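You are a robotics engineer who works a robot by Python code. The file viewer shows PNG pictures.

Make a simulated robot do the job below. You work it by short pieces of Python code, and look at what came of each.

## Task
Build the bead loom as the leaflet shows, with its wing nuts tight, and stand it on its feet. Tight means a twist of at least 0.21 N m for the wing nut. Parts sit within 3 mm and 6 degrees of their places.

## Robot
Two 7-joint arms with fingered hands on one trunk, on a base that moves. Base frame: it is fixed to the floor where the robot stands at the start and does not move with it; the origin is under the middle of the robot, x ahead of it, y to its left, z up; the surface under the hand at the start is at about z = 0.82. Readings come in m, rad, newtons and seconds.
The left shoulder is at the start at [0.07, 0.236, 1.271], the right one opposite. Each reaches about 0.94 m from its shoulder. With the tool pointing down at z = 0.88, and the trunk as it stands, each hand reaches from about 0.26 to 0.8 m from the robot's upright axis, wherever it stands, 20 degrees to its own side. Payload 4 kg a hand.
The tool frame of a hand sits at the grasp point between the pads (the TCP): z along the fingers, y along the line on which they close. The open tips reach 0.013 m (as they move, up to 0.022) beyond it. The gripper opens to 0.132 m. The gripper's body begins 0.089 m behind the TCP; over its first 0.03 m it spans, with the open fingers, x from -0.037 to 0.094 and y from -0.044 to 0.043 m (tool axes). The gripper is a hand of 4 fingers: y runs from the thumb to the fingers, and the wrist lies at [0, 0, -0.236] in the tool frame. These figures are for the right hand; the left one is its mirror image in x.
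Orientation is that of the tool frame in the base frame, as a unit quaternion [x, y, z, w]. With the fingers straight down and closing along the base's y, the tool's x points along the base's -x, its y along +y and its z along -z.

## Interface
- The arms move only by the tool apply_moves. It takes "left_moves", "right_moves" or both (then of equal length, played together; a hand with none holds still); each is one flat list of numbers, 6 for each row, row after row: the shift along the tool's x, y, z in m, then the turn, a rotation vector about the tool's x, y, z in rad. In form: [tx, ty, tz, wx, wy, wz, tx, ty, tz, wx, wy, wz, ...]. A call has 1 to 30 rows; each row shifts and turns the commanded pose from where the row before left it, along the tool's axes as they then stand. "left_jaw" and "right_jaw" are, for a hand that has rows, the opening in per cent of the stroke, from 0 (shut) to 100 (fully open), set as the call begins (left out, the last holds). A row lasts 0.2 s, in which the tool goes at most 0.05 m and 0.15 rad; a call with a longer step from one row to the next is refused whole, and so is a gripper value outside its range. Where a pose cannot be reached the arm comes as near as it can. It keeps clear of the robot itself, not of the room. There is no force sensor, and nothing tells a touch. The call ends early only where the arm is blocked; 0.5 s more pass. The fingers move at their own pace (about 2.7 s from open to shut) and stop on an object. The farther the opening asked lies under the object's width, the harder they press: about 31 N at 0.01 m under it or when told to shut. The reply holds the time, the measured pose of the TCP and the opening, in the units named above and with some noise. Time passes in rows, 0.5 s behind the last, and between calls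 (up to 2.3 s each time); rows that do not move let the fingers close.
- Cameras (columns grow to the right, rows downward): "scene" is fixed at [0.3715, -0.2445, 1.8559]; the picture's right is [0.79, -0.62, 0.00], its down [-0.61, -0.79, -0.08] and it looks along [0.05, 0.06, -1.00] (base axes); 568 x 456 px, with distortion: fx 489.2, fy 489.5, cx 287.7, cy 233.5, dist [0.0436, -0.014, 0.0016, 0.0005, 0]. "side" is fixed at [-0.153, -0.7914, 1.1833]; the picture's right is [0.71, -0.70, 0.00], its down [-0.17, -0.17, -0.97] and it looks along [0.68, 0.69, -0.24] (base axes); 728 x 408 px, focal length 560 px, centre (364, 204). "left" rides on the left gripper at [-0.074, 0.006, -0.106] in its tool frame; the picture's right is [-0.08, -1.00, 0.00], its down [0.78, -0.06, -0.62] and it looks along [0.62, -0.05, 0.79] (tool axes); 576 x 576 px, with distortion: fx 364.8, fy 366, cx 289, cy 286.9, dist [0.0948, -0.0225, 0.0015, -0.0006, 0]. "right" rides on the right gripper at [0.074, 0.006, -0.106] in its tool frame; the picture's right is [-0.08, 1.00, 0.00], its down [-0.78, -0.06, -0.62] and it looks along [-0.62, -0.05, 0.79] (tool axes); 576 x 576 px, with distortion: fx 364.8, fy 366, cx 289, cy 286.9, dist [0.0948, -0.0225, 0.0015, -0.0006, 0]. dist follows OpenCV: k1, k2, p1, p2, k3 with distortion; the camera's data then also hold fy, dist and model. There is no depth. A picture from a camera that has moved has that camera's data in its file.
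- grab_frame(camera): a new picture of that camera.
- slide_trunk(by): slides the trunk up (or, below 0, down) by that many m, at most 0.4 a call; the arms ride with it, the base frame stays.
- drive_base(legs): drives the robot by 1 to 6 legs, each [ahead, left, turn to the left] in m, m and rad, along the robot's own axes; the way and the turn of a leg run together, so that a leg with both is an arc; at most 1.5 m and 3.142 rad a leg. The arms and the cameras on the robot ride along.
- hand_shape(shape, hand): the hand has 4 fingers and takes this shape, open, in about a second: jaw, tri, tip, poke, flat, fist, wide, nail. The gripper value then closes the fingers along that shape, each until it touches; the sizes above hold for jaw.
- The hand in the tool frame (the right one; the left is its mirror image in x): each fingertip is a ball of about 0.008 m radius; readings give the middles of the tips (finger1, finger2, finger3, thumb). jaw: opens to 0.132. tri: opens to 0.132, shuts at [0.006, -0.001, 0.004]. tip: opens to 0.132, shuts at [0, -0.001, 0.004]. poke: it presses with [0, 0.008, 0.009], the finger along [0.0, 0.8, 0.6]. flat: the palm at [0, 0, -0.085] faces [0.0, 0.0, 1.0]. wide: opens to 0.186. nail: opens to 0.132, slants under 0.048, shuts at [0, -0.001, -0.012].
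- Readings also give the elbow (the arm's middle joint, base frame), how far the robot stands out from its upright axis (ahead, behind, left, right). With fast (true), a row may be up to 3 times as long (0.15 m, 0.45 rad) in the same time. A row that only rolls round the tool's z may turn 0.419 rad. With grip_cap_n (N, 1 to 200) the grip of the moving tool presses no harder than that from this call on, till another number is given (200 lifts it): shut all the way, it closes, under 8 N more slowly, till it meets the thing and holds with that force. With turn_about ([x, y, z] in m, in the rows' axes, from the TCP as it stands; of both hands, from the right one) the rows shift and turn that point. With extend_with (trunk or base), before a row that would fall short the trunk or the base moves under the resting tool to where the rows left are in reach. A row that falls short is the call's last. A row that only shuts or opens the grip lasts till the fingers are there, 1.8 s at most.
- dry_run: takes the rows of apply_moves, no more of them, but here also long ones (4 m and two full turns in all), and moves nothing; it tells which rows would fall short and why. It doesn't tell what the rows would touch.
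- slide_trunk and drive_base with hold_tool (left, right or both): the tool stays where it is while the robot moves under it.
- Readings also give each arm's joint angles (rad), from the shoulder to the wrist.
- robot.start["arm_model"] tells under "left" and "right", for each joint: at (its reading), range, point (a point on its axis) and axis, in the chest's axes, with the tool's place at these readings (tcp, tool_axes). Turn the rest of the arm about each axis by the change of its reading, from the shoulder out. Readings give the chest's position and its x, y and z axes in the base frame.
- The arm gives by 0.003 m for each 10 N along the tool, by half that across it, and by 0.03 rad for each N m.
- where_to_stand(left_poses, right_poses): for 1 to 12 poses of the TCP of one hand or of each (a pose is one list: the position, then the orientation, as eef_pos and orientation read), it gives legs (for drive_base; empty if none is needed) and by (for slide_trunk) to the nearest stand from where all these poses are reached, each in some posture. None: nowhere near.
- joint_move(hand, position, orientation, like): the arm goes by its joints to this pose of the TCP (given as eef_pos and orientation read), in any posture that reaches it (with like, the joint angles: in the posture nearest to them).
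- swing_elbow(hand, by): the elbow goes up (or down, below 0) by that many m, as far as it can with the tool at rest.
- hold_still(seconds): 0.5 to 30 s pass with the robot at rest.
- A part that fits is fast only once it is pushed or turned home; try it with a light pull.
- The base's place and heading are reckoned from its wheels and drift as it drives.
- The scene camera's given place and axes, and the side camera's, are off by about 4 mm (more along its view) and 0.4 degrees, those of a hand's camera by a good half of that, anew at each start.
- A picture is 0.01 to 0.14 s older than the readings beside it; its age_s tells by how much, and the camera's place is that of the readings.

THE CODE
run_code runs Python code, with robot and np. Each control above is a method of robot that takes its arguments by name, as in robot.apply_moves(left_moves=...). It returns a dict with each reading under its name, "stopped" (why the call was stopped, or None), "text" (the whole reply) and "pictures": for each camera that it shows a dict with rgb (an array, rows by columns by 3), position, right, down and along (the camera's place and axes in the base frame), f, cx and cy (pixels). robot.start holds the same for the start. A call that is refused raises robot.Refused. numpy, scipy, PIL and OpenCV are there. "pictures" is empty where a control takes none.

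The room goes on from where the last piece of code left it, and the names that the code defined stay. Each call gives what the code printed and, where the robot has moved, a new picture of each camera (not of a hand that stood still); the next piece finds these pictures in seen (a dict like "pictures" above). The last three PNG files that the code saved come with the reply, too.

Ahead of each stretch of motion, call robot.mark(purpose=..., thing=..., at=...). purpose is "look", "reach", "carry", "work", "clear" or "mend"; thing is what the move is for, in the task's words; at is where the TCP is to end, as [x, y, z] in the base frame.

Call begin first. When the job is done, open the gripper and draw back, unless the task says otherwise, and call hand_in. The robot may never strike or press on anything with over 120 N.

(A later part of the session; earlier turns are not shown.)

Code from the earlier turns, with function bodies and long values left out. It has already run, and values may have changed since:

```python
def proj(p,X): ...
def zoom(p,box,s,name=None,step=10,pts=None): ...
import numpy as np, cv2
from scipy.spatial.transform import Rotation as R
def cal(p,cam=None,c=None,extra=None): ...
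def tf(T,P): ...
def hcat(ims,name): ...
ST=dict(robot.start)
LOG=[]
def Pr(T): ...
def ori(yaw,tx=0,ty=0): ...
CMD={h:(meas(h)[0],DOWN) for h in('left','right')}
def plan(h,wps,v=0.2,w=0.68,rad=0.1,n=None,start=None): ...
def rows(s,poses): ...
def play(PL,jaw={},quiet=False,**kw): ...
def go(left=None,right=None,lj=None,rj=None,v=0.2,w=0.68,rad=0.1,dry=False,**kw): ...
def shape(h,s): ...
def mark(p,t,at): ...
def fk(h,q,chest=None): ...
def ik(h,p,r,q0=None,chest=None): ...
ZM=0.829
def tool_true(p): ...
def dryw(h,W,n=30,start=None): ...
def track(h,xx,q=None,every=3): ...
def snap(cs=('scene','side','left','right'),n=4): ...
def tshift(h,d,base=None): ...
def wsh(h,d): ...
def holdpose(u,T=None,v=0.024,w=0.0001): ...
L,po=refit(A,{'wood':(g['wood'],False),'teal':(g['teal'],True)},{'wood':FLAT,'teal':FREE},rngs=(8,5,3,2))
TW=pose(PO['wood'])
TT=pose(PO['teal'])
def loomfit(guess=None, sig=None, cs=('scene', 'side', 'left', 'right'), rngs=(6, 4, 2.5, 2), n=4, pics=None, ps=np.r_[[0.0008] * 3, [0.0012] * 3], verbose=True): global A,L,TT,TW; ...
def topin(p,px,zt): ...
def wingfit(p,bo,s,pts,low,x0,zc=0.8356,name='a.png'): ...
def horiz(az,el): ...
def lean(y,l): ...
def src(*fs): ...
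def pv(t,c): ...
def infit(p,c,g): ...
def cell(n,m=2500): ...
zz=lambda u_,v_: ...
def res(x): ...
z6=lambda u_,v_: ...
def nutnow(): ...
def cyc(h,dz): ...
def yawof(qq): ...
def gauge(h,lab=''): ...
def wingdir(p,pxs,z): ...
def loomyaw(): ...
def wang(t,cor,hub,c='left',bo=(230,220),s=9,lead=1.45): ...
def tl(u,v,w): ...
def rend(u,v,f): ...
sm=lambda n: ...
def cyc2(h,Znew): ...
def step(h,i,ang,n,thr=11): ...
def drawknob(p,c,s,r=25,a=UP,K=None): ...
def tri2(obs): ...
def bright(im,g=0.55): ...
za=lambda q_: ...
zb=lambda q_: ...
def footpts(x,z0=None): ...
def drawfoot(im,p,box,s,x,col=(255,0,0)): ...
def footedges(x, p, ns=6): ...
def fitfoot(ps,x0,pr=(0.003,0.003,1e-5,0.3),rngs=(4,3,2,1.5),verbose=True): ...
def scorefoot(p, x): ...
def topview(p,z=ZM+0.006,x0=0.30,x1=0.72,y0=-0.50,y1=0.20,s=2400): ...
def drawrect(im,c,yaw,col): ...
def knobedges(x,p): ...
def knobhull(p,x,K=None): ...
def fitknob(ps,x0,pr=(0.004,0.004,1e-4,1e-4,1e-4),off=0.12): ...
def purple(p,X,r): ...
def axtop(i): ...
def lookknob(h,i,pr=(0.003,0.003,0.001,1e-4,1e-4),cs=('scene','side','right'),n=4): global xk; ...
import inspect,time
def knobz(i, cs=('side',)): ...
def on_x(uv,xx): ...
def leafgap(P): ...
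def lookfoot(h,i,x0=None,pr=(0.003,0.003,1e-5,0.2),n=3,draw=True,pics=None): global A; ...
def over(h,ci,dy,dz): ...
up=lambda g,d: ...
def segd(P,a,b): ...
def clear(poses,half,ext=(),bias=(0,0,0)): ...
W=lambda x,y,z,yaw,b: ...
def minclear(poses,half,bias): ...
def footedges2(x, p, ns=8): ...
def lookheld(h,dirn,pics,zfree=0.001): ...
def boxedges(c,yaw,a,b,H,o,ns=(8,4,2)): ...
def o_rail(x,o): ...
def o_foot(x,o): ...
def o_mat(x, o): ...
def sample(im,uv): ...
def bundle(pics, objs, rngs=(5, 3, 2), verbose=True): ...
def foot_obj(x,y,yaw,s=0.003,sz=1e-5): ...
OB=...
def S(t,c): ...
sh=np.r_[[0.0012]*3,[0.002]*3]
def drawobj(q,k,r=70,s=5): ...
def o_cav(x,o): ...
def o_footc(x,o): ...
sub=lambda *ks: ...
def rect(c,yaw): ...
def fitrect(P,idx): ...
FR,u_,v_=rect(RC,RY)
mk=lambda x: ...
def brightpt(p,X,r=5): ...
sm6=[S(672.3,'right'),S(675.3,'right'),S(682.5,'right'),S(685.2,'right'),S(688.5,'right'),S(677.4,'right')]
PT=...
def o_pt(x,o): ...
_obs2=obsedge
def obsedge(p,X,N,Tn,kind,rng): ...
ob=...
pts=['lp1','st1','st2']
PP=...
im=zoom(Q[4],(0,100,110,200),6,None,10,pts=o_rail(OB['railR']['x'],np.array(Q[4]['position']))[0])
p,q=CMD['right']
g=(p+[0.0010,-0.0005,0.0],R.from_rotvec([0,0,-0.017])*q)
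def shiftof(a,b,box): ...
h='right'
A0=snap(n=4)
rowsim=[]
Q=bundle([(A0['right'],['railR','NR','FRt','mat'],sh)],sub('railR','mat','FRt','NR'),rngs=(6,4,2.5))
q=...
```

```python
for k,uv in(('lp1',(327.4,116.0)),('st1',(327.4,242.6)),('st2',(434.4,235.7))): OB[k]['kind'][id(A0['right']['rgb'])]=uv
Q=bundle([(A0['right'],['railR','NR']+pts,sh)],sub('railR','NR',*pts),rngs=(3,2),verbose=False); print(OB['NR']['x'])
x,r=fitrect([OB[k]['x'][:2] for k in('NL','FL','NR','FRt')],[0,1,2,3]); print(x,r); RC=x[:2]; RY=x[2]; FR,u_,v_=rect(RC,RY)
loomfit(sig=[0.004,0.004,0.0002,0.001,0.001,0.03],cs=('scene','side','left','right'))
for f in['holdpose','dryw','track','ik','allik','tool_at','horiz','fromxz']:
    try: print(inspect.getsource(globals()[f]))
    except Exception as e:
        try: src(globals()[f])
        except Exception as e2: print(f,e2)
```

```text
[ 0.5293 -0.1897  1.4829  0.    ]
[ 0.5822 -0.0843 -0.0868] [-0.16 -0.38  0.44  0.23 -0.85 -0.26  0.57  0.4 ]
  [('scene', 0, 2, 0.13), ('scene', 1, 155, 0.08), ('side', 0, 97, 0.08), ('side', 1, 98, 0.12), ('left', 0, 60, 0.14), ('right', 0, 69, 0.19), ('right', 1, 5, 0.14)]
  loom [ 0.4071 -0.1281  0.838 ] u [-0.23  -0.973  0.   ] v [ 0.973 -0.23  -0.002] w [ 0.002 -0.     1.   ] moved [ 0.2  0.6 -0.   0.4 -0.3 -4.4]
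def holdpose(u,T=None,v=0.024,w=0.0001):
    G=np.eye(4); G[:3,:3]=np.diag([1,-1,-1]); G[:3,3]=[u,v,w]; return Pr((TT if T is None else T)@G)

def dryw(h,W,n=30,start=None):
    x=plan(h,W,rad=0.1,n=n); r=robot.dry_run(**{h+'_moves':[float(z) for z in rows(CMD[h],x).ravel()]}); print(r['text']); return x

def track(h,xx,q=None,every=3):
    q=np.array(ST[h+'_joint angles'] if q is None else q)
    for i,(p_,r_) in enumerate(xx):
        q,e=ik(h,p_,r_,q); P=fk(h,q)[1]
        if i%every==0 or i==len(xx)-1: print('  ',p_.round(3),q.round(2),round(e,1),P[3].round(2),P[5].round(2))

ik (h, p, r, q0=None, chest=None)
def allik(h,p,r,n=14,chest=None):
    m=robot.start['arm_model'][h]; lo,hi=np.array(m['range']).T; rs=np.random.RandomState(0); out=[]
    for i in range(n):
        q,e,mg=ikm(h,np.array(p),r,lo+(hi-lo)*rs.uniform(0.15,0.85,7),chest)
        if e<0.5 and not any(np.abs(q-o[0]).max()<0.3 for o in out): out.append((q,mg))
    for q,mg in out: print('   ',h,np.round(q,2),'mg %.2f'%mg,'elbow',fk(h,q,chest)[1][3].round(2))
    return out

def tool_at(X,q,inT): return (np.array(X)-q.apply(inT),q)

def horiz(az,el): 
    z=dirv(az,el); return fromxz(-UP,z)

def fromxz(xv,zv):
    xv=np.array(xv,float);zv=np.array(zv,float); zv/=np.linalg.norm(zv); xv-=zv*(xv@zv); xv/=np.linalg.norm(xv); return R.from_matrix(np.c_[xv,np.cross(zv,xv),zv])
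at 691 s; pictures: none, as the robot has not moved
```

```python
OB['NR']=foot_obj(0.5279,-0.1896,1.48)
Q=bundle([(S(691.5,'right') if False else A0['right'],['railR','NR']+pts,sh)],sub('railR','NR',*pts),rngs=(7,5,3,2)); hcat([drawobj(Q[0],'NR')],'a.png')
x,r=fitrect([OB[k]['x'][:2] for k in('NL','FL','NR','FRt')],[0,1,2,3]); print(x,r); RC=x[:2]; RY=x[2]; FR,u_,v_=rect(RC,RY)
TS=np.eye(4); TS[:3,0]=u_; TS[:3,1]=[0,0,1]; TS[:3,2]=-v_; TS[:3,3]=np.r_[RC,ZM+0.0025+0.014]-v_*0.0489   # teal's outer face when the loom stands in its feet
gp=holdpose(-0.040); print(gp[0],gp[1].as_matrix().round(2))
Tz=TS.copy(); Tz[2,3]+=0.075; hp=holdpose(-0.040,Tz); print(hp[0],hp[1].as_matrix().round(2))
wl=[(CMD['left'][0]+[-0.02,-0.01,0.10],ori(0.2)),(gp[0]+[0,0,0.06],gp[1]),gp,(gp[0]+[0.005,0,0.04],gp[1]),hp]
x=dryw('left',wl); track('left',x,every=2)
```

```text
0 right [ 0.6 -1.7 -0.2  0.5  1.   0.3] [('railR', 24, -0.07, 0.15), ('NR', 28, -0.14, 0.18), ('lp1', 4, 0.04, 0.17), ('st1', 4, -0.0, 0.03), ('st2', 4, 0.19, 0.19)]
  railR [ 0.5958 -0.1242 -0.1184  0.0276  0.0039  0.0131] [0.1 0.1 1.1]
  NR [ 0.5281 -0.1896  1.481   0.    ] [0.1 0.1 8.5]
  lp1 [ 0.5605 -0.2102  0.8321] [0.1 0.1 0.2]
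  st1 [ 0.5063 -0.2039  0.8368] [0.2 0.1 0.2]
  st2 [ 0.5011 -0.2534  0.8371] [0.2 0.1 0.2]
[ 0.5819 -0.0842 -0.0892] [-0.18 -0.25  0.39  0.14 -0.2  -0.25 -0.    0.36]
[ 0.4398 -0.0947  0.9269] [[-0.23 -0.97 -0.  ]
 [-0.97  0.23  0.  ]
 [ 0.    0.   -1.  ]]
[ 0.5367 -0.04    0.9445] [[-0.09  0.    1.  ]
 [-1.    0.   -0.09]
 [ 0.   -1.   -0.  ]]
left hand would fall short: row 25, 26, 27, 28, 29, 30 (row 25: joint 2, 5 at its end (1 is at the shoulder); short by 0.004 m and 0.052 rad; another posture of the arm reaches the last pose; with extend_with the robot looks for a place from which the rows are in reach)
left fingertips at the last pose, as now bent (base frame): [[0.527, -0.014, 0.844], [0.542, -0.039, 0.923], [0.522, -0.06, 0.844], [0.54, -0.038, 0.97]]
   [0.634 0.019 0.886] [ 1.69 -0.07 -2.2   0.95 -1.09  0.45 -2.09] 0.0 [0.42 0.19 1.29] [0.63 0.02 1.12]
   [0.621 0.012 0.949] [ 1.79 -0.02 -2.09  1.07 -1.21  0.44 -1.89] 0.0 [0.41 0.2  1.33] [0.62 0.01 1.19]
   [ 0.592 -0.005  0.974] [ 1.82  0.01 -1.98  1.2  -1.28  0.38 -1.59] 0.0 [0.41 0.21 1.35] [ 0.59 -0.    1.21]
   [ 0.555 -0.027  0.977] [ 1.81  0.02 -1.89  1.32 -1.33  0.3  -1.24] 0.0 [0.41 0.22 1.34] [ 0.56 -0.03  1.21]
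   [ 0.518 -0.049  0.98 ] [ 1.79  0.02 -1.81  1.43 -1.37  0.25 -0.89] 0.0 [0.41 0.21 1.34] [ 0.52 -0.05  1.22]
   [ 0.481 -0.07   0.983] [ 1.77 -0.01 -1.74  1.52 -1.41  0.2  -0.54] 0.0 [0.41 0.2  1.33] [ 0.48 -0.07  1.22]
   [ 0.446 -0.091  0.982] [ 1.74 -0.05 -1.69  1.58 -1.44  0.17 -0.22] 0.0 [0.41 0.19 1.33] [ 0.45 -0.09  1.22]
   [ 0.441 -0.095  0.943] [ 1.67 -0.07 -1.74  1.57 -1.4   0.1  -0.17] 0.0 [0.41 0.18 1.3 ] [ 0.44 -0.09  1.18]
   [ 0.451 -0.091  0.965] [ 1.72 -0.04 -1.72  1.66 -1.4   0.02 -0.1 ] 0.0 [0.41 0.19 1.32] [ 0.43 -0.09  1.2 ]
   [ 0.465 -0.083  0.962] [ 1.74 -0.02 -1.77  1.83 -1.38 -0.23  0.07] 0.0 [0.41 0.2  1.32] [ 0.39 -0.07  1.18]
   [ 0.479 -0.074  0.959] [ 1.75 -0.05 -1.86  1.95 -1.4  -0.5   0.26] 0.0 [0.41 0.19 1.32] [ 0.35 -0.06  1.16]
   [ 0.493 -0.066  0.955] [ 1.77 -0.16 -2.02  2.   -1.47 -0.74  0.53] 0.0 [0.41 0.15 1.33] [ 0.32 -0.04  1.12]
   [ 0.507 -0.058  0.952] [ 1.87 -0.4  -2.29  1.99 -1.47 -0.85  0.91] 7.7 [0.37 0.08 1.34] [ 0.31 -0.03  1.07]
   [ 0.52  -0.05   0.948] [ 1.8  -0.4  -2.43  1.9  -1.47 -1.05  0.96] 49.4 [0.38 0.08 1.32] [ 0.34 -0.01  1.04]
   [ 0.534 -0.042  0.945] [ 1.67 -0.4  -2.55  1.71 -1.47 -1.25  0.95] 86.5 [0.38 0.09 1.28] [ 0.37 -0.    0.99]
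   [ 0.537 -0.04   0.944] [ 1.24  0.05 -2.1   1.78 -0.97 -2.01 -0.11] 0.0 [0.4  0.23 1.14] [ 0.3  -0.02  0.94]
at 691 s; pictures: scene, side, a.png
```

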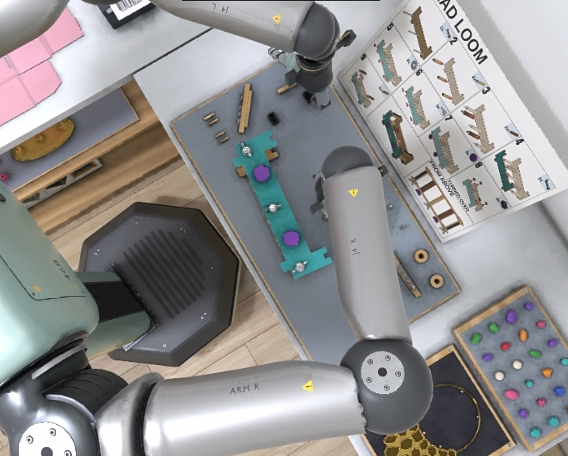

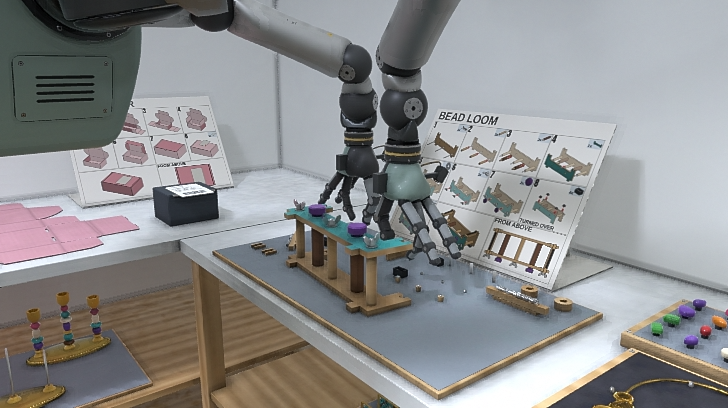

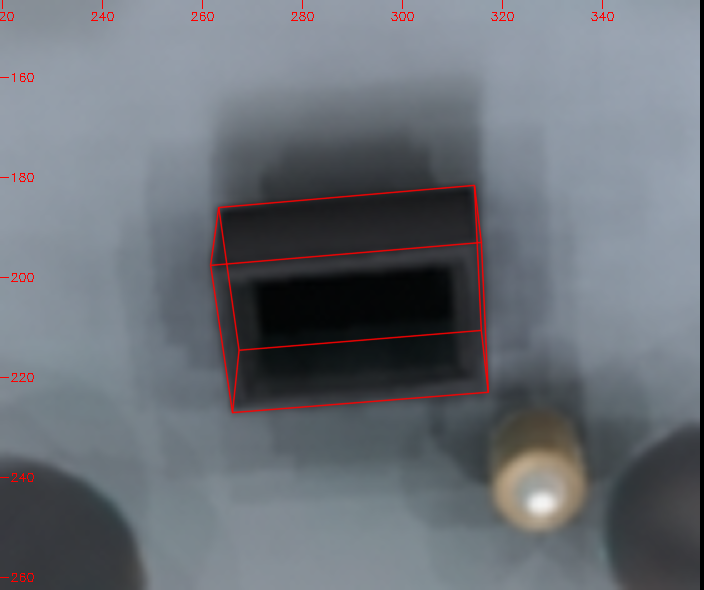

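```python
print(np.round(robot.start['arm_model']['left']['range'],2).tolist())
def standT(c,az,zv):
    # teal's outer face frame for a loom standing upright, middle c (x,y), lower edge at height zv
    v=np.array([np.cos(az),np.sin(az),0]); u=np.array([np.sin(az),-np.cos(az),0]); T=np.eye(4); T[:3,0]=u; T[:3,1]=[0,0,1]; T[:3,2]=-v; T[:3,3]=np.r_[c,zv]-v*0.0489; return T
def dq(h,x):
    r=robot.dry_run(**{h+'_moves':[float(z) for z in rows(CMD[h],x).ravel()]}); return r['text'].split('\n')[0]
pre=plan('left',wl[:3],rad=0.02,n=8)
lo,hi=np.array(robot.start['arm_model']['left']['range']).T
for az in(-0.09,-0.35,-0.6,-0.85):
    for c,zv in(((0.58,-0.085),0.93),((0.58,-0.085),1.0),((0.54,-0.10),0.95),((0.54,-0.16),0.95),((0.60,-0.05),1.05)):
        hp=holdpose(-0.040,standT(c,az,zv)); x=plan('left',[(gp[0]+[0.005,0,0.04],gp[1]),hp],rad=0.03,n=20,start=gp)
        q=np.array([1.67,-0.07,-1.74,1.57,-1.4,0.1,-0.17]); em=0
        for p_,r_ in x: q,e=ik('left',p_,r_,q); em=max(em,e)
        print(az,c,zv,round(em,1),q.round(2),dq('left',pre+x)[:110])
```

```text
[[-1.15, 2.97], [-0.4, 2.57], [-2.57, 2.57], [0.03, 2.51], [-1.47, 1.47], [-2.01, 2.01], [-3.0, 3.0]]
-0.09 (0.58, -0.085) 0.93 96.1 [ 1.67 -0.4  -2.56  1.68 -1.47 -1.27  0.96] left hand would fall short: row 22, 23, 24, 25, 26, 27, 28 (row 22: the arm would meet the robot's body; short
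-0.09 (0.58, -0.085) 1.0 94.2 [ 1.99 -0.4  -2.45  1.96 -1.47 -1.08  1.04] left hand would fall short: row 22, 23, 24, 25, 26, 27, 28 (row 22: the arm would meet the robot's body; short
-0.09 (0.54, -0.1) 0.95 121.8 [ 1.8  -0.4  -2.47  1.86 -1.47 -1.19  0.96] left hand would fall short: row 21, 22, 23, 24, 25, 26, 27, 28 (row 21: the arm would meet the robot's body; s
-0.09 (0.54, -0.16) 0.95 104.2 [ 1.34 -0.14 -2.2   1.8  -0.37 -2.01 -0.61] left hand would fall short: row 21, 22, 23, 24, 25, 26, 27, 28 (row 21: joint 2, 5 at its end (1 is at the sho
-0.09 (0.6, -0.05) 1.05 73.3 [ 2.18 -0.4  -2.47  2.09 -1.47 -1.    1.16] left hand would fall short: row 23, 24, 25, 26, 27, 28 (row 23: the arm would meet the robot's body; short by 
-0.35 (0.58, -0.085) 0.93 0.0 [ 1.42  0.02 -2.31  1.85 -1.32 -1.93  0.42] every row is in reach
-0.35 (0.58, -0.085) 1.0 33.6 [ 1.56  0.11 -2.2   2.05 -1.23 -1.86  0.22] left hand would fall short: row 24, 25, 26, 27, 28 (row 24: the arm would meet the robot's body; short by 0.00
-0.35 (0.54, -0.1) 0.95 41.6 [ 1.38  0.07 -2.21  1.98 -1.18 -2.    0.14] left hand would fall short: row 23, 24, 25, 26, 27, 28 (row 23: joint 2, 5 at its end (1 is at the shoulder); 
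-0.35 (0.54, -0.16) 0.95 36.1 [ 1.31 -0.05 -2.11  1.84 -1.25 -1.96  0.12] left hand would fall short: row 23, 24, 25, 26, 27, 28 (row 23: the arm would meet the robot's body; short by 
-0.35 (0.6, -0.05) 1.05 0.0 [ 1.65  0.23 -2.12  2.15 -1.45 -1.8   0.37] left hand would fall short: row 25, 26, 27, 28 (row 25: joint 5 at its end (1 is at the shoulder); short by 0.
-0.6 (0.58, -0.085) 0.93 0.0 [ 1.3   0.33 -2.57  1.81  1.44 -0.66 -2.17] every row is in reach
-0.6 (0.58, -0.085) 1.0 0.0 [ 1.47  0.36 -2.57  2.    1.43 -0.74 -2.22] every row is in reach
-0.6 (0.54, -0.1) 0.95 0.0 [ 1.21  0.38 -2.44  1.95  1.47 -0.62 -2.41] every row is in reach
-0.6 (0.54, -0.16) 0.95 0.0 [ 1.67 -0.31 -2.57  1.9  -1.13 -1.79  0.57] every row is in reach
-0.6 (0.6, -0.05) 1.05 0.0 [ 1.49  0.65 -2.34  2.13  1.09 -0.64 -2.16] every row is in reach
-0.85 (0.58, -0.085) 0.93 0.0 [ 1.2   0.62 -2.23  1.77  0.92 -0.19 -2.03] every row is in reach
-0.85 (0.58, -0.085) 1.0 0.0 [ 1.25  0.74 -2.07  1.96  0.74 -0.25 -2.07] every row is in reach
-0.85 (0.54, -0.1) 0.95 0.0 [ 1.22  0.62 -2.28  1.92  0.98 -0.28 -2.14] every row is in reach
-0.85 (0.54, -0.16) 0.95 0.0 [ 1.35  0.33 -2.48  1.83  1.17 -0.49 -2.05] every row is in reach
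-0.85 (0.6, -0.05) 1.05 0.0 [ 1.26  0.9  -1.89  2.03  0.53 -0.2  -2.  ] every row is in reach
at 691 s; pictures: scene, side
```

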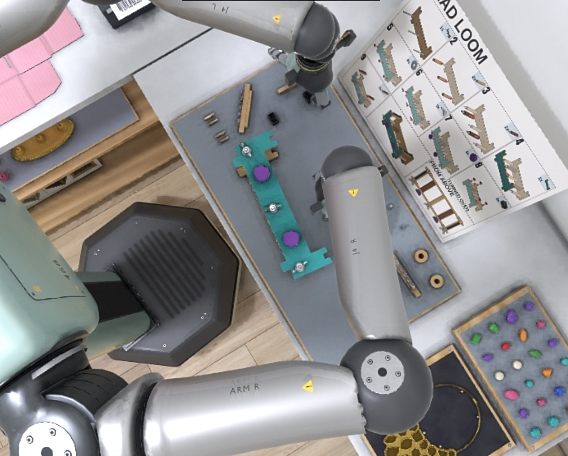

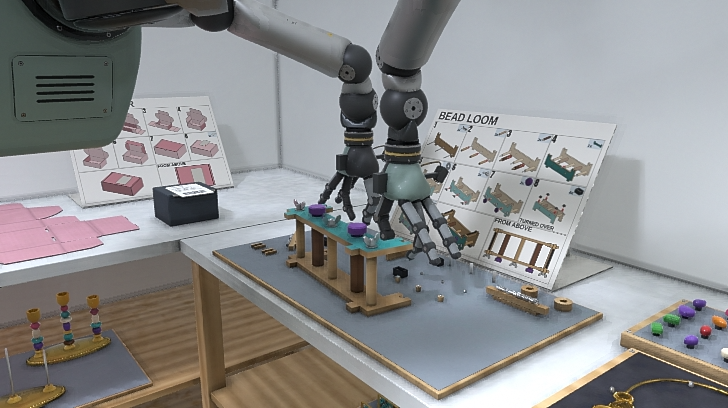

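```python
def joints(h,x,q):
    out=[]; 
    for p_,r_ in x: q,e=ik(h,p_,r_,q); out.append(np.r_[q,e])
    return np.array(out)
q0=np.array([1.67,-0.07,-1.74,1.57,-1.4,0.1,-0.17])
for az,c,zv in((-0.35,(0.58,-0.085),0.92),(-0.5,(0.57,-0.085),0.92),(-0.8,(0.56,-0.09),0.92),(-1.0,(0.55,-0.09),0.92),(-1.2,(0.54,-0.09),0.92)):
    hp=holdpose(-0.040,standT(c,az,zv))
    for yf in(0,0.6,1.0):
        mid=(gp[0]+[0.005,0,0.035],R.from_rotvec([0,0,(az+0.23)*yf])*gp[1])
        x=plan('left',[mid,hp],rad=0.03,n=24,start=gp); J=joints('left',x,q0); d=np.abs(np.diff(J[:,:7],axis=0))
        print(az,yf,'err %.1f'%J[:,7].max(),'max step',d.max(0).round(2),'margin %.2f'%np.minimum(J[:,:7]-lo,hi-J[:,:7]).min(),'end',J[-1,:7].round(2),dq('left',pre[::2]+[pre[-1]]+x)[:40])
```

```text
-0.35 0 err 0.0 max step [0.05 0.03 0.05 0.07 0.03 0.12 0.04] margin 0.05 end [ 1.44 -0.02 -2.37  1.83 -1.24 -1.91  0.4 ] every row is in reach
-0.35 0.6 err 0.0 max step [0.03 0.03 0.05 0.07 0.02 0.11 0.04] margin 0.06 end [ 1.49 -0.06 -2.44  1.85 -1.09 -1.88  0.33] every row is in reach
-0.35 1.0 err 0.0 max step [0.03 0.03 0.06 0.07 0.04 0.11 0.05] margin 0.06 end [ 1.52 -0.08 -2.48  1.86 -0.99 -1.86  0.28] every row is in reach
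-0.5 0 err 2.0 max step [0.11 0.17 0.19 0.07 0.61 0.12 0.67] margin 0.00 end [ 1.53 -0.12 -2.57  1.84 -1.32 -1.92  0.69] left hand would fall short: row 24 (row 
-0.5 0.6 err 0.0 max step [0.19 0.14 0.22 0.08 0.87 0.13 0.91] margin 0.00 end [ 1.11  0.37 -2.37  1.82  1.47 -0.64 -2.4 ] every row is in reach
-0.5 1.0 err 0.0 max step [0.23 0.1  0.22 0.09 0.66 0.14 0.75] margin 0.00 end [ 1.11  0.37 -2.37  1.82  1.47 -0.64 -2.4 ] every row is in reach
-0.8 0 err 0.0 max step [0.05 0.05 0.1  0.07 0.31 0.1  0.25] margin 0.05 end [ 1.24  0.52 -2.41  1.8   1.12 -0.32 -2.07] every row is in reach
-0.8 0.6 err 0.0 max step [0.06 0.06 0.06 0.09 0.27 0.1  0.23] margin 0.08 end [ 1.1   0.62 -2.18  1.82  0.96 -0.24 -2.15] every row is in reach
-0.8 1.0 err 0.0 max step [0.07 0.07 0.05 0.09 0.27 0.11 0.23] margin 0.09 end [ 1.04  0.65 -2.08  1.83  0.9  -0.21 -2.19] every row is in reach
-1.0 0 err 0.0 max step [0.05 0.07 0.04 0.08 0.2  0.11 0.2 ] margin 0.05 end [ 1.12  0.69 -2.1   1.75  0.76  0.03 -2.04] every row is in reach
-1.0 0.6 err 0.0 max step [0.06 0.07 0.03 0.09 0.19 0.11 0.18] margin 0.09 end [ 1.03  0.72 -1.95  1.76  0.66  0.06 -2.1 ] every row is in reach
-1.0 1.0 err 0.0 max step [0.07 0.09 0.02 0.1  0.19 0.11 0.17] margin 0.09 end [ 0.99  0.73 -1.89  1.76  0.62  0.08 -2.12] every row is in reach
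-1.2 0 err 0.0 max step [0.04 0.07 0.02 0.08 0.16 0.11 0.18] margin 0.06 end [ 1.08  0.71 -1.93  1.64  0.54  0.32 -2.01] every row is in reach
-1.2 0.6 err 0.0 max step [0.06 0.08 0.02 0.09 0.15 0.12 0.15] margin 0.09 end [ 1.01  0.73 -1.82  1.65  0.45  0.34 -2.05] every row is in reach
-1.2 1.0 err 0.0 max step [0.07 0.1  0.02 0.09 0.15 0.12 0.13] margin 0.09 end [ 0.98  0.74 -1.78  1.65  0.42  0.35 -2.07] every row is in reach
at 691 s; pictures: scene, side
```

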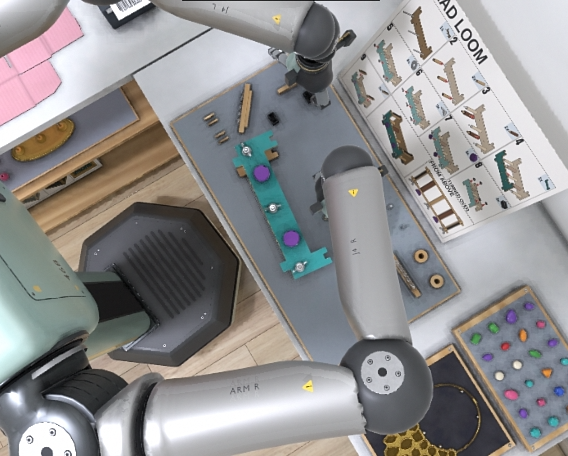

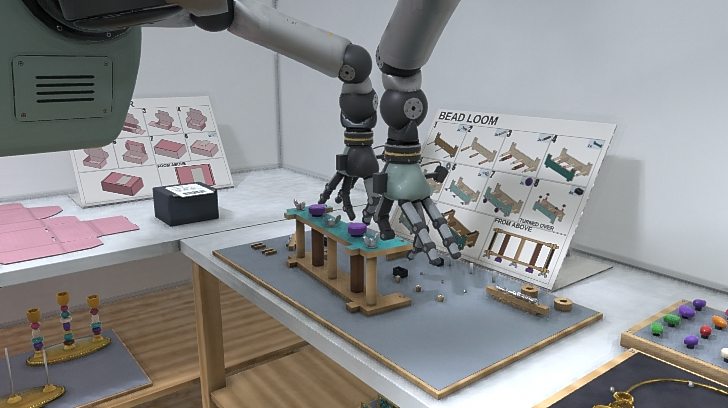

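```python
def toppose(T,u=0.0115,v=0.0465):
    # right hand from above across both sides, fingers on the teal face
    G=np.eye(4); G[:3,:3]=np.array([[1,0,0],[0,0,-1],[0,1,0]]); G[:3,3]=[u,v,-0.0489]; return Pr(T@G)
for az,c,zv in((-0.35,(0.58,-0.085),0.92),(-0.3,(0.60,-0.085),0.92),(-0.35,(0.60,-0.07),0.92),(-0.9,(0.56,-0.09),0.92)):
    Tz=standT(c,az,zv); hp=holdpose(-0.040,Tz); mid=(gp[0]+[0.005,0,0.035],gp[1])
    x=plan('left',[mid,hp],rad=0.03,n=14,start=gp); back=tshift('left',[0,0,-0.05],hp); fin=(np.r_[0.56,0.08,1.0],ori(1.48))
    x2=plan('left',[back,(back[0]+[0.0,0.03,0.04],hp[1]*R.from_rotvec([0.4,0,0]) if (hp[1]*R.from_rotvec([0.4,0,0])).apply([0,0,1])[2]<0 else hp[1]*R.from_rotvec([-0.4,0,0])),fin],rad=0.02,n=12,start=hp)
    J=joints('left',x+x2,q0); d=np.abs(np.diff(J[:,:7],axis=0))
    print(az,c,'err %.1f'%J[:,7].max(),d.max(0).round(2),'margin %.2f'%np.minimum(J[:,:7]-lo,hi-J[:,:7]).min(),J[13,:7].round(2),fk('left',J[13,:7])[1][3].round(2),dq('left',[pre[2],pre[5],pre[-1]]+x+x2)[:150])
    tp=toppose(Tz); print('   right',tp[0].round(3),tp[1].as_matrix().round(2).tolist(),dq('right',plan('right',[(np.r_[0.57,-0.26,1.05],ori(1.48)),(tp[0]+[0,0,0.08],tp[1]),tp],n=10))[:80])
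```

```text
-0.35 (0.58, -0.085) err 0.0 [0.09 0.09 0.1  0.18 0.13 0.26 0.17] margin 0.00 [ 1.45 -0.03 -2.38  1.83 -1.22 -1.91  0.4 ] [0.41 0.21 1.21] every row is in reach
   right [ 0.576 -0.096  0.966] [[-0.34, -0.94, 0.0], [-0.94, 0.34, 0.0], [-0.0, 0.0, -1.0]] every row is in reach
-0.3 (0.6, -0.085) err 0.0 [0.1  0.1  0.12 0.17 0.06 0.25 0.16] margin 0.00 [ 1.42 -0.02 -2.33  1.76 -1.29 -1.88  0.41] [0.41 0.21 1.2 ] every row is in reach
   right [ 0.597 -0.096  0.966] [[-0.3, -0.96, 0.0], [-0.96, 0.3, 0.0], [-0.0, 0.0, -1.0]] every row is in reach
-0.35 (0.6, -0.07) err 0.0 [0.23 0.09 0.14 0.14 0.27 0.27 0.2 ] margin 0.00 [ 1.58 -0.12 -2.57  1.84 -0.95 -1.8   0.35] [0.41 0.18 1.25] every row is in reach
   right [ 0.596 -0.081  0.966] [[-0.34, -0.94, 0.0], [-0.94, 0.34, 0.0], [-0.0, 0.0, -1.0]] right hand would fall short: row 10 (row 10: the arm would meet the other arm; s
-0.9 (0.56, -0.09) err 0.0 [0.19 0.1  0.11 0.16 0.4  0.18 0.38] margin 0.05 [ 1.17  0.63 -2.22  1.77  0.9  -0.13 -2.05] [0.34 0.42 1.14] every row is in reach
   right [ 0.551 -0.097  0.966] [[-0.78, -0.62, 0.0], [-0.62, 0.78, 0.0], [-0.0, 0.0, -1.0]] every row is in reach
at 691 s; pictures: scene, side
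```

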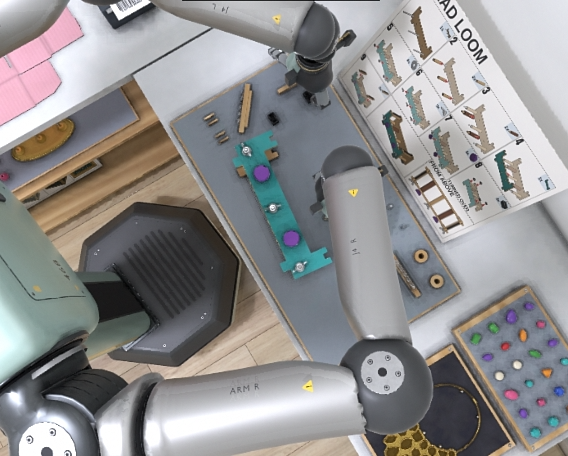

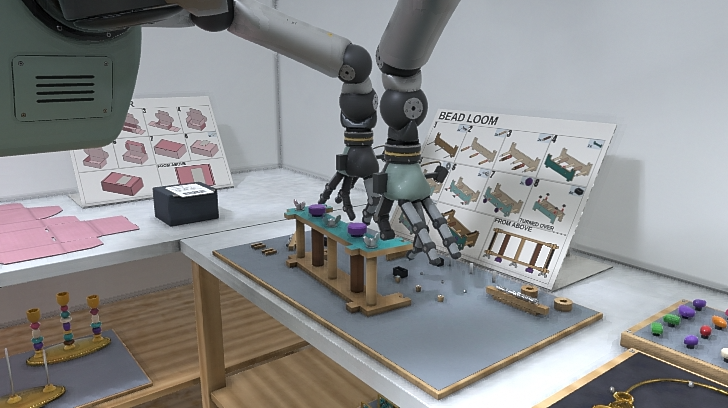

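```python
print(ST['left_fingertips'],ST['right_fingertips'],CMD['left'][0])
# right hand leaning toward +y, its tip nearing the left thumb's knuckle
for lean_ in(1.0,):
    q=R.from_rotvec([lean_,0,0])*ori(1.57); print(q.apply([0,0,1]).round(2),q.apply([0,1,0]).round(2))
    ys=np.arange(-0.12,0.01,0.006)
    x=[(np.r_[0.55,-0.2,0.95],ori(2.2)),(np.r_[0.6,-0.2,0.95],ori(1.57)),(np.r_[0.612,-0.16,0.93],q)]+[(np.r_[0.607,y,0.917],q) for y in ys]
    r=robot.dry_run(right_moves=[float(z) for z in rows(CMD['right'],x).ravel()]); print(r['text']); print(list(enumerate(ys.round(3),4)))
```

```text
[[-0.0228, 0.1018, -0.0104], [-0.0003, 0.0224, 0.0061], [0.0226, 0.102, -0.0118], [-0.0009, -0.0237, 0.0043]] [[0.0233, 0.1015, -0.0115], [0.0, 0.025, 0.0045], [-0.0229, 0.1027, -0.0127], [-0.0008, -0.0273, 0.0043]] [0.6372 0.0202 0.8719]
[ 0.    0.84 -0.54] [-1.  0.  0.]
every row is in reach
right fingertips at the last pose, as now bent (base frame): [[0.503, -0.017, 0.904], [0.58, 0.009, 0.914], [0.503, 0.007, 0.942], [0.632, 0.009, 0.914]]
[(4, np.float64(-0.12)), (5, np.float64(-0.114)), (6, np.float64(-0.108)), (7, np.float64(-0.102)), (8, np.float64(-0.096)), (9, np.float64(-0.09)), (10, np.float64(-0.084)), (11, np.float64(-0.078)), (12, np.float64(-0.072)), (13, np.float64(-0.066)), (14, np.float64(-0.06)), (15, np.float64(-0.054)), (16, np.float64(-0.048)), (17, np.float64(-0.042)), (18, np.float64(-0.036)), (19, np.float64(-0.03)), (20, np.float64(-0.024)), (21, np.float64(-0.018)), (22, np.float64(-0.012)), (23, np.float64(-0.006)), (24, np.float64(0.0)), (25, np.float64(0.006))]
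at 691 s; pictures: scene, side
```

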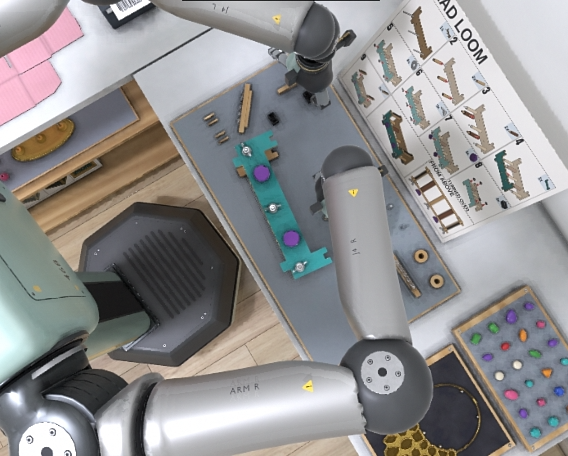

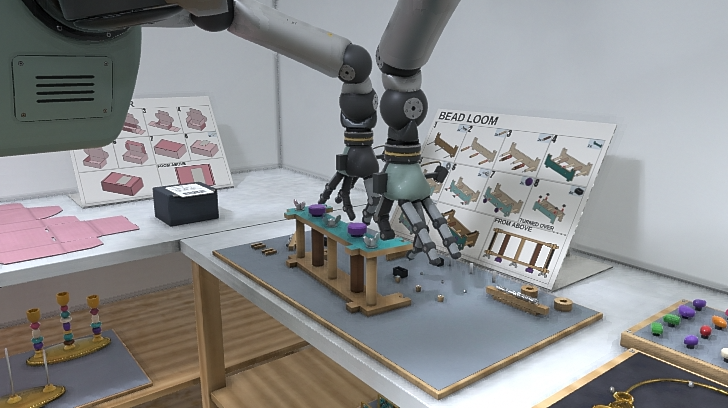

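```python
UL=-0.042; gp=holdpose(UL)
wl=[(CMD['left'][0]+[-0.02,-0.01,0.095],ori(0.2)),(gp[0]+[0,0,0.06],gp[1])]
wr=[(CMD['right'][0]+[0.012,-0.02,0.085],ori(2.6)),(np.r_[0.57,-0.27,1.06],ori(1.25))]
print(dq('left',plan('left',wl,rad=0.05)),dq('right',plan('right',wr,rad=0.05)))
mark('reach','loom',gp[0].tolist())
go(left=wl,right=wr,rad=0.05,w=0.72)
shape('left','jaw'); shape('right','jaw')
loomfit(sig=[0.002,0.002,0.0002,0.001,0.001,0.01],cs=('scene','side','left','right'))
gp=holdpose(UL); T=tool_true(L['left']); print('grip in tool',tf(np.linalg.inv(T),gp[0]).round(4),(R.from_matrix(T[:3,:3]).inv()*gp[1]).as_rotvec().round(3))
```

```text
every row is in reach every row is in reach
t 694.7 rows 13
left pos [ 0.4411 -0.09    0.9886] err mm [0.9 2.7 1.7] rot err mrad [-1.4 -0.1  2.3] open 0.0285 j [ 1.93 -0.06 -1.87  1.68 -1.22  0.32 -0.06]
right pos [ 0.5715 -0.2687  1.06  ] err mm [1.5 1.3 0. ] rot err mrad [ 4.9  3.5 -3. ] open 0.0332 j [ 2.16  0.64 -2.18  1.63 -1.31  0.45 -0.35]
None 0.132 [[-0.0231  0.0711  0.0079]
 [-0.0002  0.0724  0.0053]
 [ 0.0232  0.0753  0.0052]
 [-0.0009 -0.0723  0.0046]]
None 0.1318 [[ 0.0226  0.0748  0.0049]
 [-0.0003  0.073   0.0057]
 [-0.0221  0.0747  0.0045]
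 [ 0.0001 -0.0711  0.0055]]
  [('scene', 1, 91, 0.08), ('side', 0, 103, 0.07), ('side', 1, 94, 0.12), ('left', 0, 13, 0.12), ('left', 1, 134, 0.09), ('right', 0, 85, 0.1), ('right', 1, 30, 0.14)]
  loom [ 0.4071 -0.1281  0.838 ] u [-0.23  -0.973  0.001] v [ 0.973 -0.23  -0.001] w [0.001 0.    1.   ] moved [-0.  -0.  -0.   0.5 -0.3  0.3]
grip in tool [0.0013 0.0001 0.0626] [-0.002 -0.001  0.001]
at 697 s; pictures: scene, right, left, side
```

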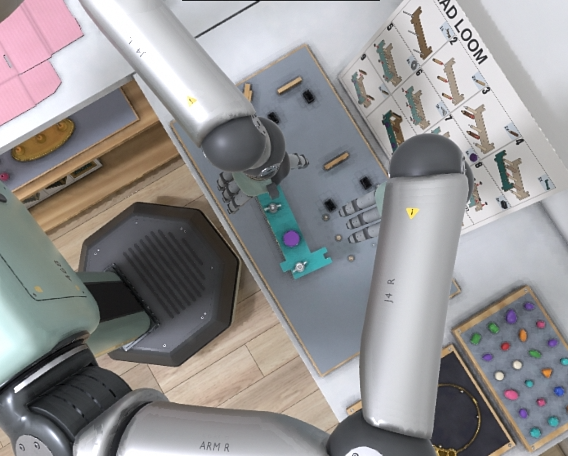

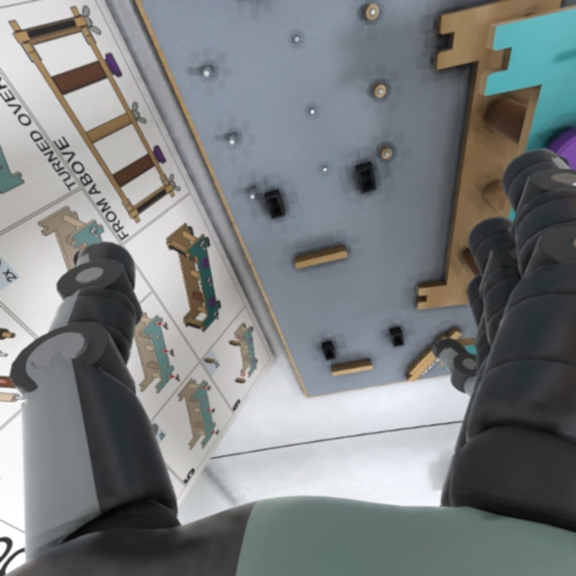

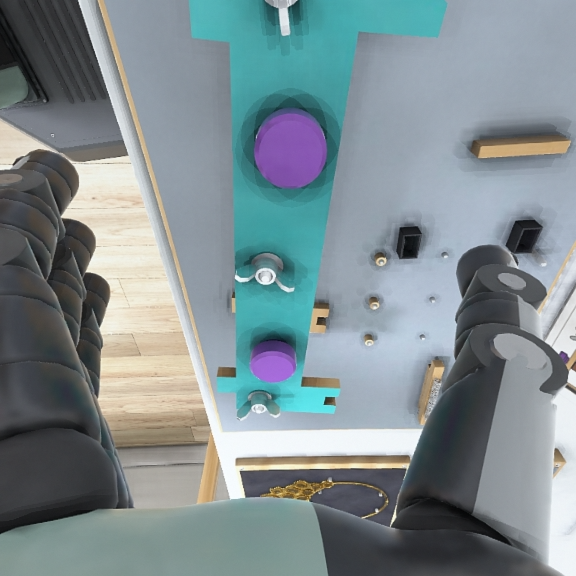

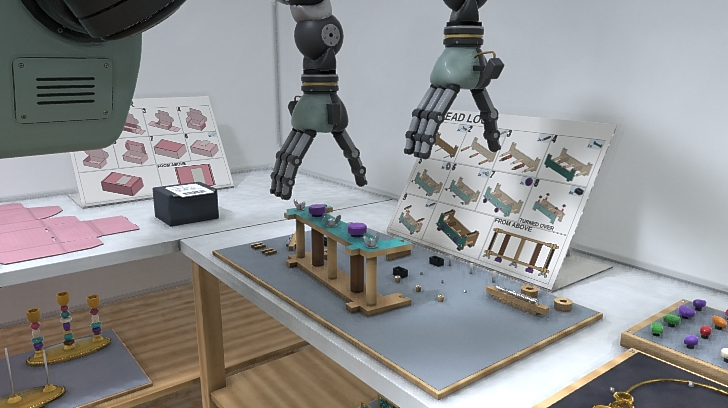

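```python
h='left'; g=tshift(h,[0.0013,0.0001,0.0636]); mark('reach','loom',g[0].tolist())
play({h:plan(h,[g],n=6)},{h:0.058},grip_cap_n=30)
loomfit(sig=[0.001,0.001,0.0002,0.001,0.001,0.005],cs=('scene','side','left'),verbose=False)
T=tool_true(L['left']); print('grip in tool',tf(np.linalg.inv(T),holdpose(UL)[0]).round(4),ST['left_fingertips'])
```

```text
t 698.2 rows 6
left pos [ 0.4409 -0.093   0.9248] err mm [1.2 1.  1.5] rot err mrad [-1.7 -2.9  1.1] open 0.0629 j [ 1.81 -0.09 -1.95  1.64 -1.16  0.21 -0.07]
grip in tool [-0.001  -0.0004 -0.0018] [[-0.0231, 0.0377, 0.0064], [0.0004, 0.0378, 0.006], [0.024, 0.0377, 0.0058], [0.0, -0.0432, 0.0052]]
at 698 s; pictures: scene, left, side
```

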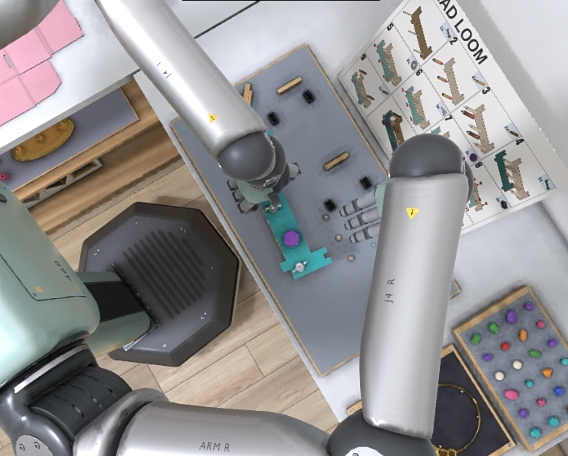

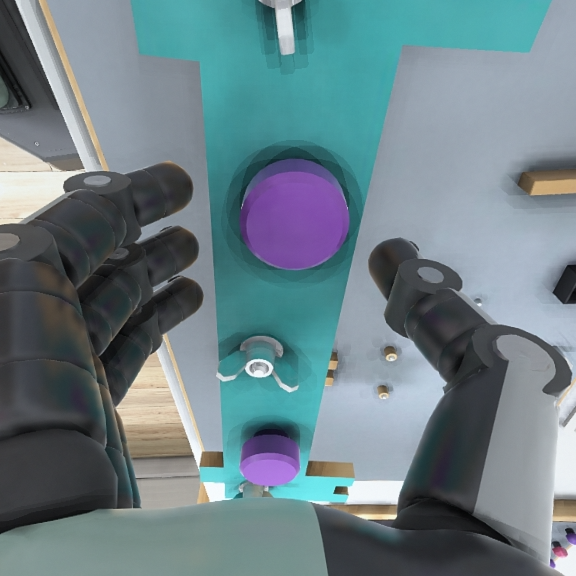

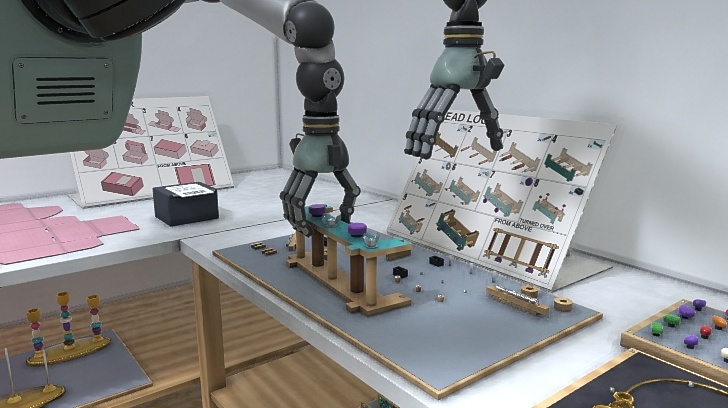

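```python
g=wsh(h,[0,0,1.0])
play({h:[g,g]},{h:0.039},grip_cap_n=30)
print(ST['left_fingertips'])
mark('carry','loom',(g[0]+[0,0,0.02]).tolist())
play({h:[wsh(h,[0,0,4]),wsh(h,[0,0,11]),wsh(h,[1,0,20])]})
G=TW.copy(); G[2,3]+=0.017
loomfit(guess=G,sig=[0.004,0.004,0.004,0.05,0.05,0.03],cs=('scene','side','left','right'),rngs=(9,6,4,2.5,2))
def inhand(h):
    T=tool_true(L[h]); M=np.linalg.inv(T)@TT; return M
M=inhand('left'); print('teal at grip in tool',tf(M,[UL,0.024,0]).round(4),'axes',M[:3,:3].round(3).tolist(),ST['left_fingertips'])
```

```text
t 699.7 rows 2
left pos [ 0.4396 -0.0924  0.9366] err mm [-0.1  1.6 12.3] rot err mrad [-2.9 -1.3 -3.3] open 0.0363 j [ 1.83 -0.09 -1.93  1.64 -1.17  0.23 -0.08]
[[-0.0229, 0.0231, 0.0049], [0.0, 0.0243, 0.0037], [0.0236, 0.024, 0.003], [0.0004, -0.0231, 0.0002]]
t 701.6 rows 3
left pos [ 0.4411 -0.0927  0.9438] err mm [ 0.4  1.3 -0.5] rot err mrad [-4.2  0.3  2.3] open 0.0388 j [ 1.85 -0.08 -1.92  1.65 -1.18  0.24 -0.07]
  [('scene', 1, 85, 0.08), ('side', 0, 98, 0.1), ('side', 1, 64, 0.13), ('left', 0, 9, 0.12), ('left', 1, 113, 0.1), ('right', 0, 82, 0.09), ('right', 1, 45, 0.14)]
  loom [ 0.4068 -0.129   0.838 ] u [-0.22  -0.975  0.001] v [ 0.975 -0.22  -0.001] w [0.001 0.001 1.   ] moved [  0.7  -0.  -17.    0.3  -0.7   9.5]
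teal at grip in tool [0.0002 0.0008 0.019 ] axes [[1.0, -0.008, 0.002], [-0.008, -1.0, 0.001], [0.002, -0.001, -1.0]] [[-0.023, 0.0271, 0.0046], [0.0002, 0.0274, 0.0042], [0.0228, 0.0274, 0.0055], [-0.0001, -0.0292, 0.0046]]
at 702 s; pictures: scene, left, side
```

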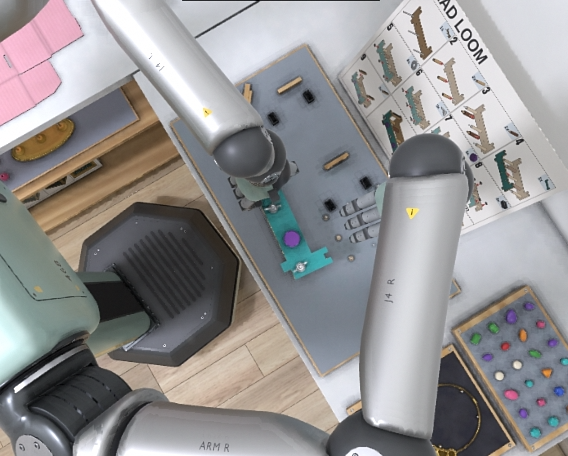

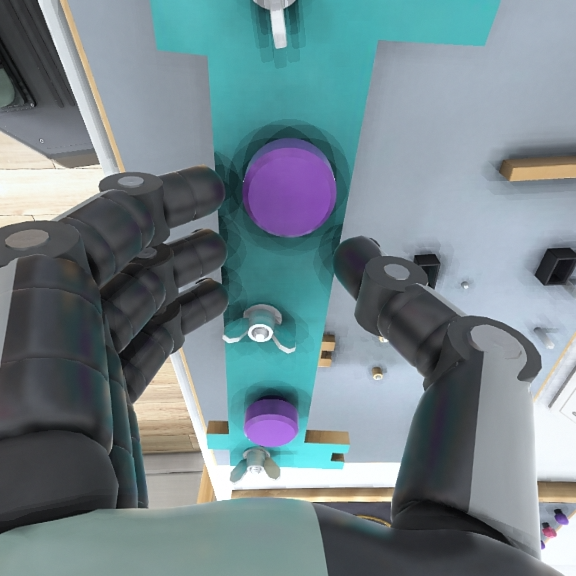

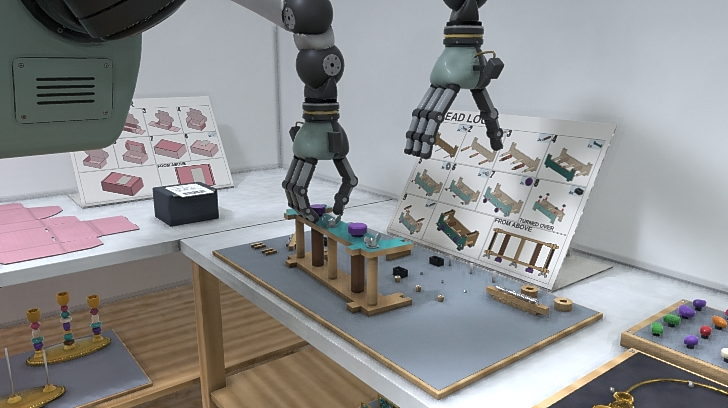

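```python
print(type(LOG),len(LOG),type(LOG[-1])); e=LOG[-1]; print(e.keys() if isinstance(e,dict) else [type(x) for x in e])
def rd(e): return e if isinstance(e,dict) else [x for x in e if isinstance(x,dict)][0]
last={}
for e in LOG:
    r=rd(e)
    for hh in('left','right'):
        if hh+'_eef_pos' not in r: continue
        p=np.array(r[hh+'_eef_pos']); op=r[hh+'_opening']
        if abs(p[2]-0.927)<0.013 and 0.03<op<0.056 and r.get(hh+'_shape')=='jaw' and r['t']>300:
            key=(round(op,3),round(p[2],3))
            if last.get(hh)!=key: print(round(r['t'],1),hh,p.round(4),op,np.round(np.array(r[hh+'_fingertips'])[:,1:]*1000,1).tolist())
            last[hh]=key
```

```text
<class 'list'> 345 <class 'dict'>
dict_keys(['stopped', 'text', 't', 'left_eef_pos', 'left_orientation', 'left_opening', 'left_shape', 'left_fingertips', 'left_joint angles', 'left_elbow', 'right_eef_pos', 'right_orientation', 'right_opening', 'right_shape', 'right_fingertips', 'right_joint angles', 'right_elbow', "left joints allow a turn about the tool's z of", 'trunk travel left (down, up)', 'robot x, y, heading', 'stands out', 'chest position', 'chest axes'])
300.5 left [ 0.4087 -0.0796  0.9286] 0.0366 [[28.4, 5.1], [26.7, 5.9], [26.9, 5.4], [-28.6, 3.5]]
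303.2 left [ 0.4089 -0.0796  0.9282] 0.0371 [[28.4, 5.1], [26.3, 5.1], [26.9, 5.4], [-28.6, 3.5]]
310.5 left [ 0.4074 -0.0792  0.9273] 0.037 [[28.4, 5.1], [27.3, 4.9], [26.9, 5.4], [-28.6, 3.5]]
314.8 left [ 0.4067 -0.0781  0.9284] 0.037 [[25.8, 4.3], [26.8, 5.5], [27.1, 4.4], [-28.6, 3.5]]
323.8 left [ 0.4065 -0.0763  0.9297] 0.0369 [[26.3, 5.4], [26.8, 5.5], [27.1, 4.4], [-28.6, 3.5]]
326.1 left [ 0.4103 -0.0546  0.9282] 0.037 [[26.2, 5.4], [26.6, 5.2], [27.1, 4.4], [-28.6, 3.5]]
354.9 right [ 0.3955 -0.1879  0.9297] 0.0373 [[26.4, 6.8], [26.8, 5.9], [27.8, 5.8], [-32.4, 4.1]]
359.1 right [ 0.3969 -0.187   0.9388] 0.031 [[16.9, 4.8], [16.3, 5.0], [18.4, 4.3], [-28.0, 1.7]]
382.9 right [ 0.4061 -0.182   0.9281] 0.044 [[31.3, 6.4], [31.6, 5.3], [31.4, 5.6], [-32.1, 4.2]]
387.8 right [ 0.4062 -0.1819  0.9283] 0.0446 [[30.8, 5.0], [31.6, 5.3], [31.4, 5.6], [-32.1, 4.2]]
391.1 right [ 0.4063 -0.1818  0.9282] 0.0444 [[30.8, 5.0], [31.6, 5.3], [31.4, 5.6], [-32.1, 4.2]]
417.3 right [ 0.4064 -0.1818  0.9283] 0.0471 [[30.8, 5.0], [31.4, 5.1], [30.8, 4.8], [-34.3, 3.8]]
421.1 right [ 0.4061 -0.1835  0.928 ] 0.0439 [[29.4, 5.4], [29.6, 5.4], [30.3, 4.6], [-30.8, 4.0]]
422.4 right [ 0.4064 -0.1829  0.927 ] 0.0447 [[29.8, 4.8], [29.6, 5.4], [30.3, 4.6], [-30.8, 4.0]]
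423.4 right [ 0.407  -0.1842  0.9283] 0.0464 [[30.2, 5.3], [30.4, 4.4], [30.6, 5.1], [-34.0, 4.4]]
425.3 right [ 0.4062 -0.1832  0.927 ] 0.0469 [[30.2, 5.3], [30.4, 4.4], [30.6, 5.1], [-34.0, 4.4]]
426.0 right [ 0.4061 -0.1831  0.9268] 0.0465 [[30.2, 5.3], [30.4, 4.4], [30.6, 5.1], [-34.0, 4.4]]
428.4 right [ 0.4072 -0.184   0.9292] 0.0462 [[30.8, 5.9], [30.4, 4.4], [30.6, 5.1], [-33.1, 4.2]]
431.8 right [ 0.4065 -0.1834  0.9281] 0.0435 [[28.7, 4.4], [29.9, 5.5], [30.7, 4.9], [-31.8, 2.4]]
435.5 right [ 0.4065 -0.181   0.9278] 0.044 [[30.1, 5.5], [30.2, 5.3], [30.3, 4.8], [-32.0, 3.6]]
437.9 right [ 0.4061 -0.1818  0.9287] 0.0451 [[29.7, 4.7], [30.0, 4.3], [30.3, 4.8], [-32.3, 2.3]]
440.7 right [ 0.4062 -0.1819  0.9286] 0.0439 [[30.1, 5.5], [29.8, 6.2], [29.7, 6.6], [-32.4, 4.5]]
442.0 right [ 0.4063 -0.182   0.9288] 0.0452 [[31.3, 5.7], [31.4, 6.6], [30.9, 6.5], [-33.9, 3.7]]
442.7 right [ 0.4062 -0.1823  0.9301] 0.0434 [[28.9, 4.7], [28.5, 5.4], [29.8, 5.8], [-29.2, 3.4]]
444.2 right [ 0.4059 -0.183   0.9272] 0.0446 [[30.6, 5.0], [30.7, 5.7], [29.8, 5.8], [-32.3, 4.0]]
449.4 right [ 0.4063 -0.183   0.9271] 0.0442 [[30.6, 5.0], [30.2, 5.8], [29.8, 5.8], [-32.3, 4.0]]
481.4 right [ 0.4064 -0.1823  0.9294] 0.0443 [[29.0, 4.7], [29.6, 5.1], [30.3, 5.4], [-31.0, 3.7]]
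483.5 right [ 0.4061 -0.182   0.9294] 0.043 [[30.6, 4.7], [29.6, 5.1], [30.3, 5.4], [-32.0, 4.3]]
485.8 right [ 0.4062 -0.1822  0.929 ] 0.0446 [[30.6, 4.7], [29.6, 5.1], [30.3, 5.4], [-32.0, 4.3]]
532.7 right [ 0.4052 -0.182   0.9284] 0.0447 [[30.6, 5.1], [31.4, 4.9], [30.9, 5.4], [-32.0, 4.3]]
534.6 right [ 0.405  -0.1824  0.9283] 0.0439 [[29.7, 5.0], [29.6, 5.1], [30.5, 4.9], [-31.4, 2.2]]
535.3 right [ 0.4052 -0.1822  0.9284] 0.0449 [[31.3, 5.0], [30.6, 5.7], [30.8, 5.3], [-31.9, 4.8]]
699.7 left [ 0.4396 -0.0924  0.9366] 0.0363 [[23.1, 4.9], [24.3, 3.7], [24.0, 3.0], [-23.1, 0.2]]
at 702 s; pictures: none, as the robot has not moved
```

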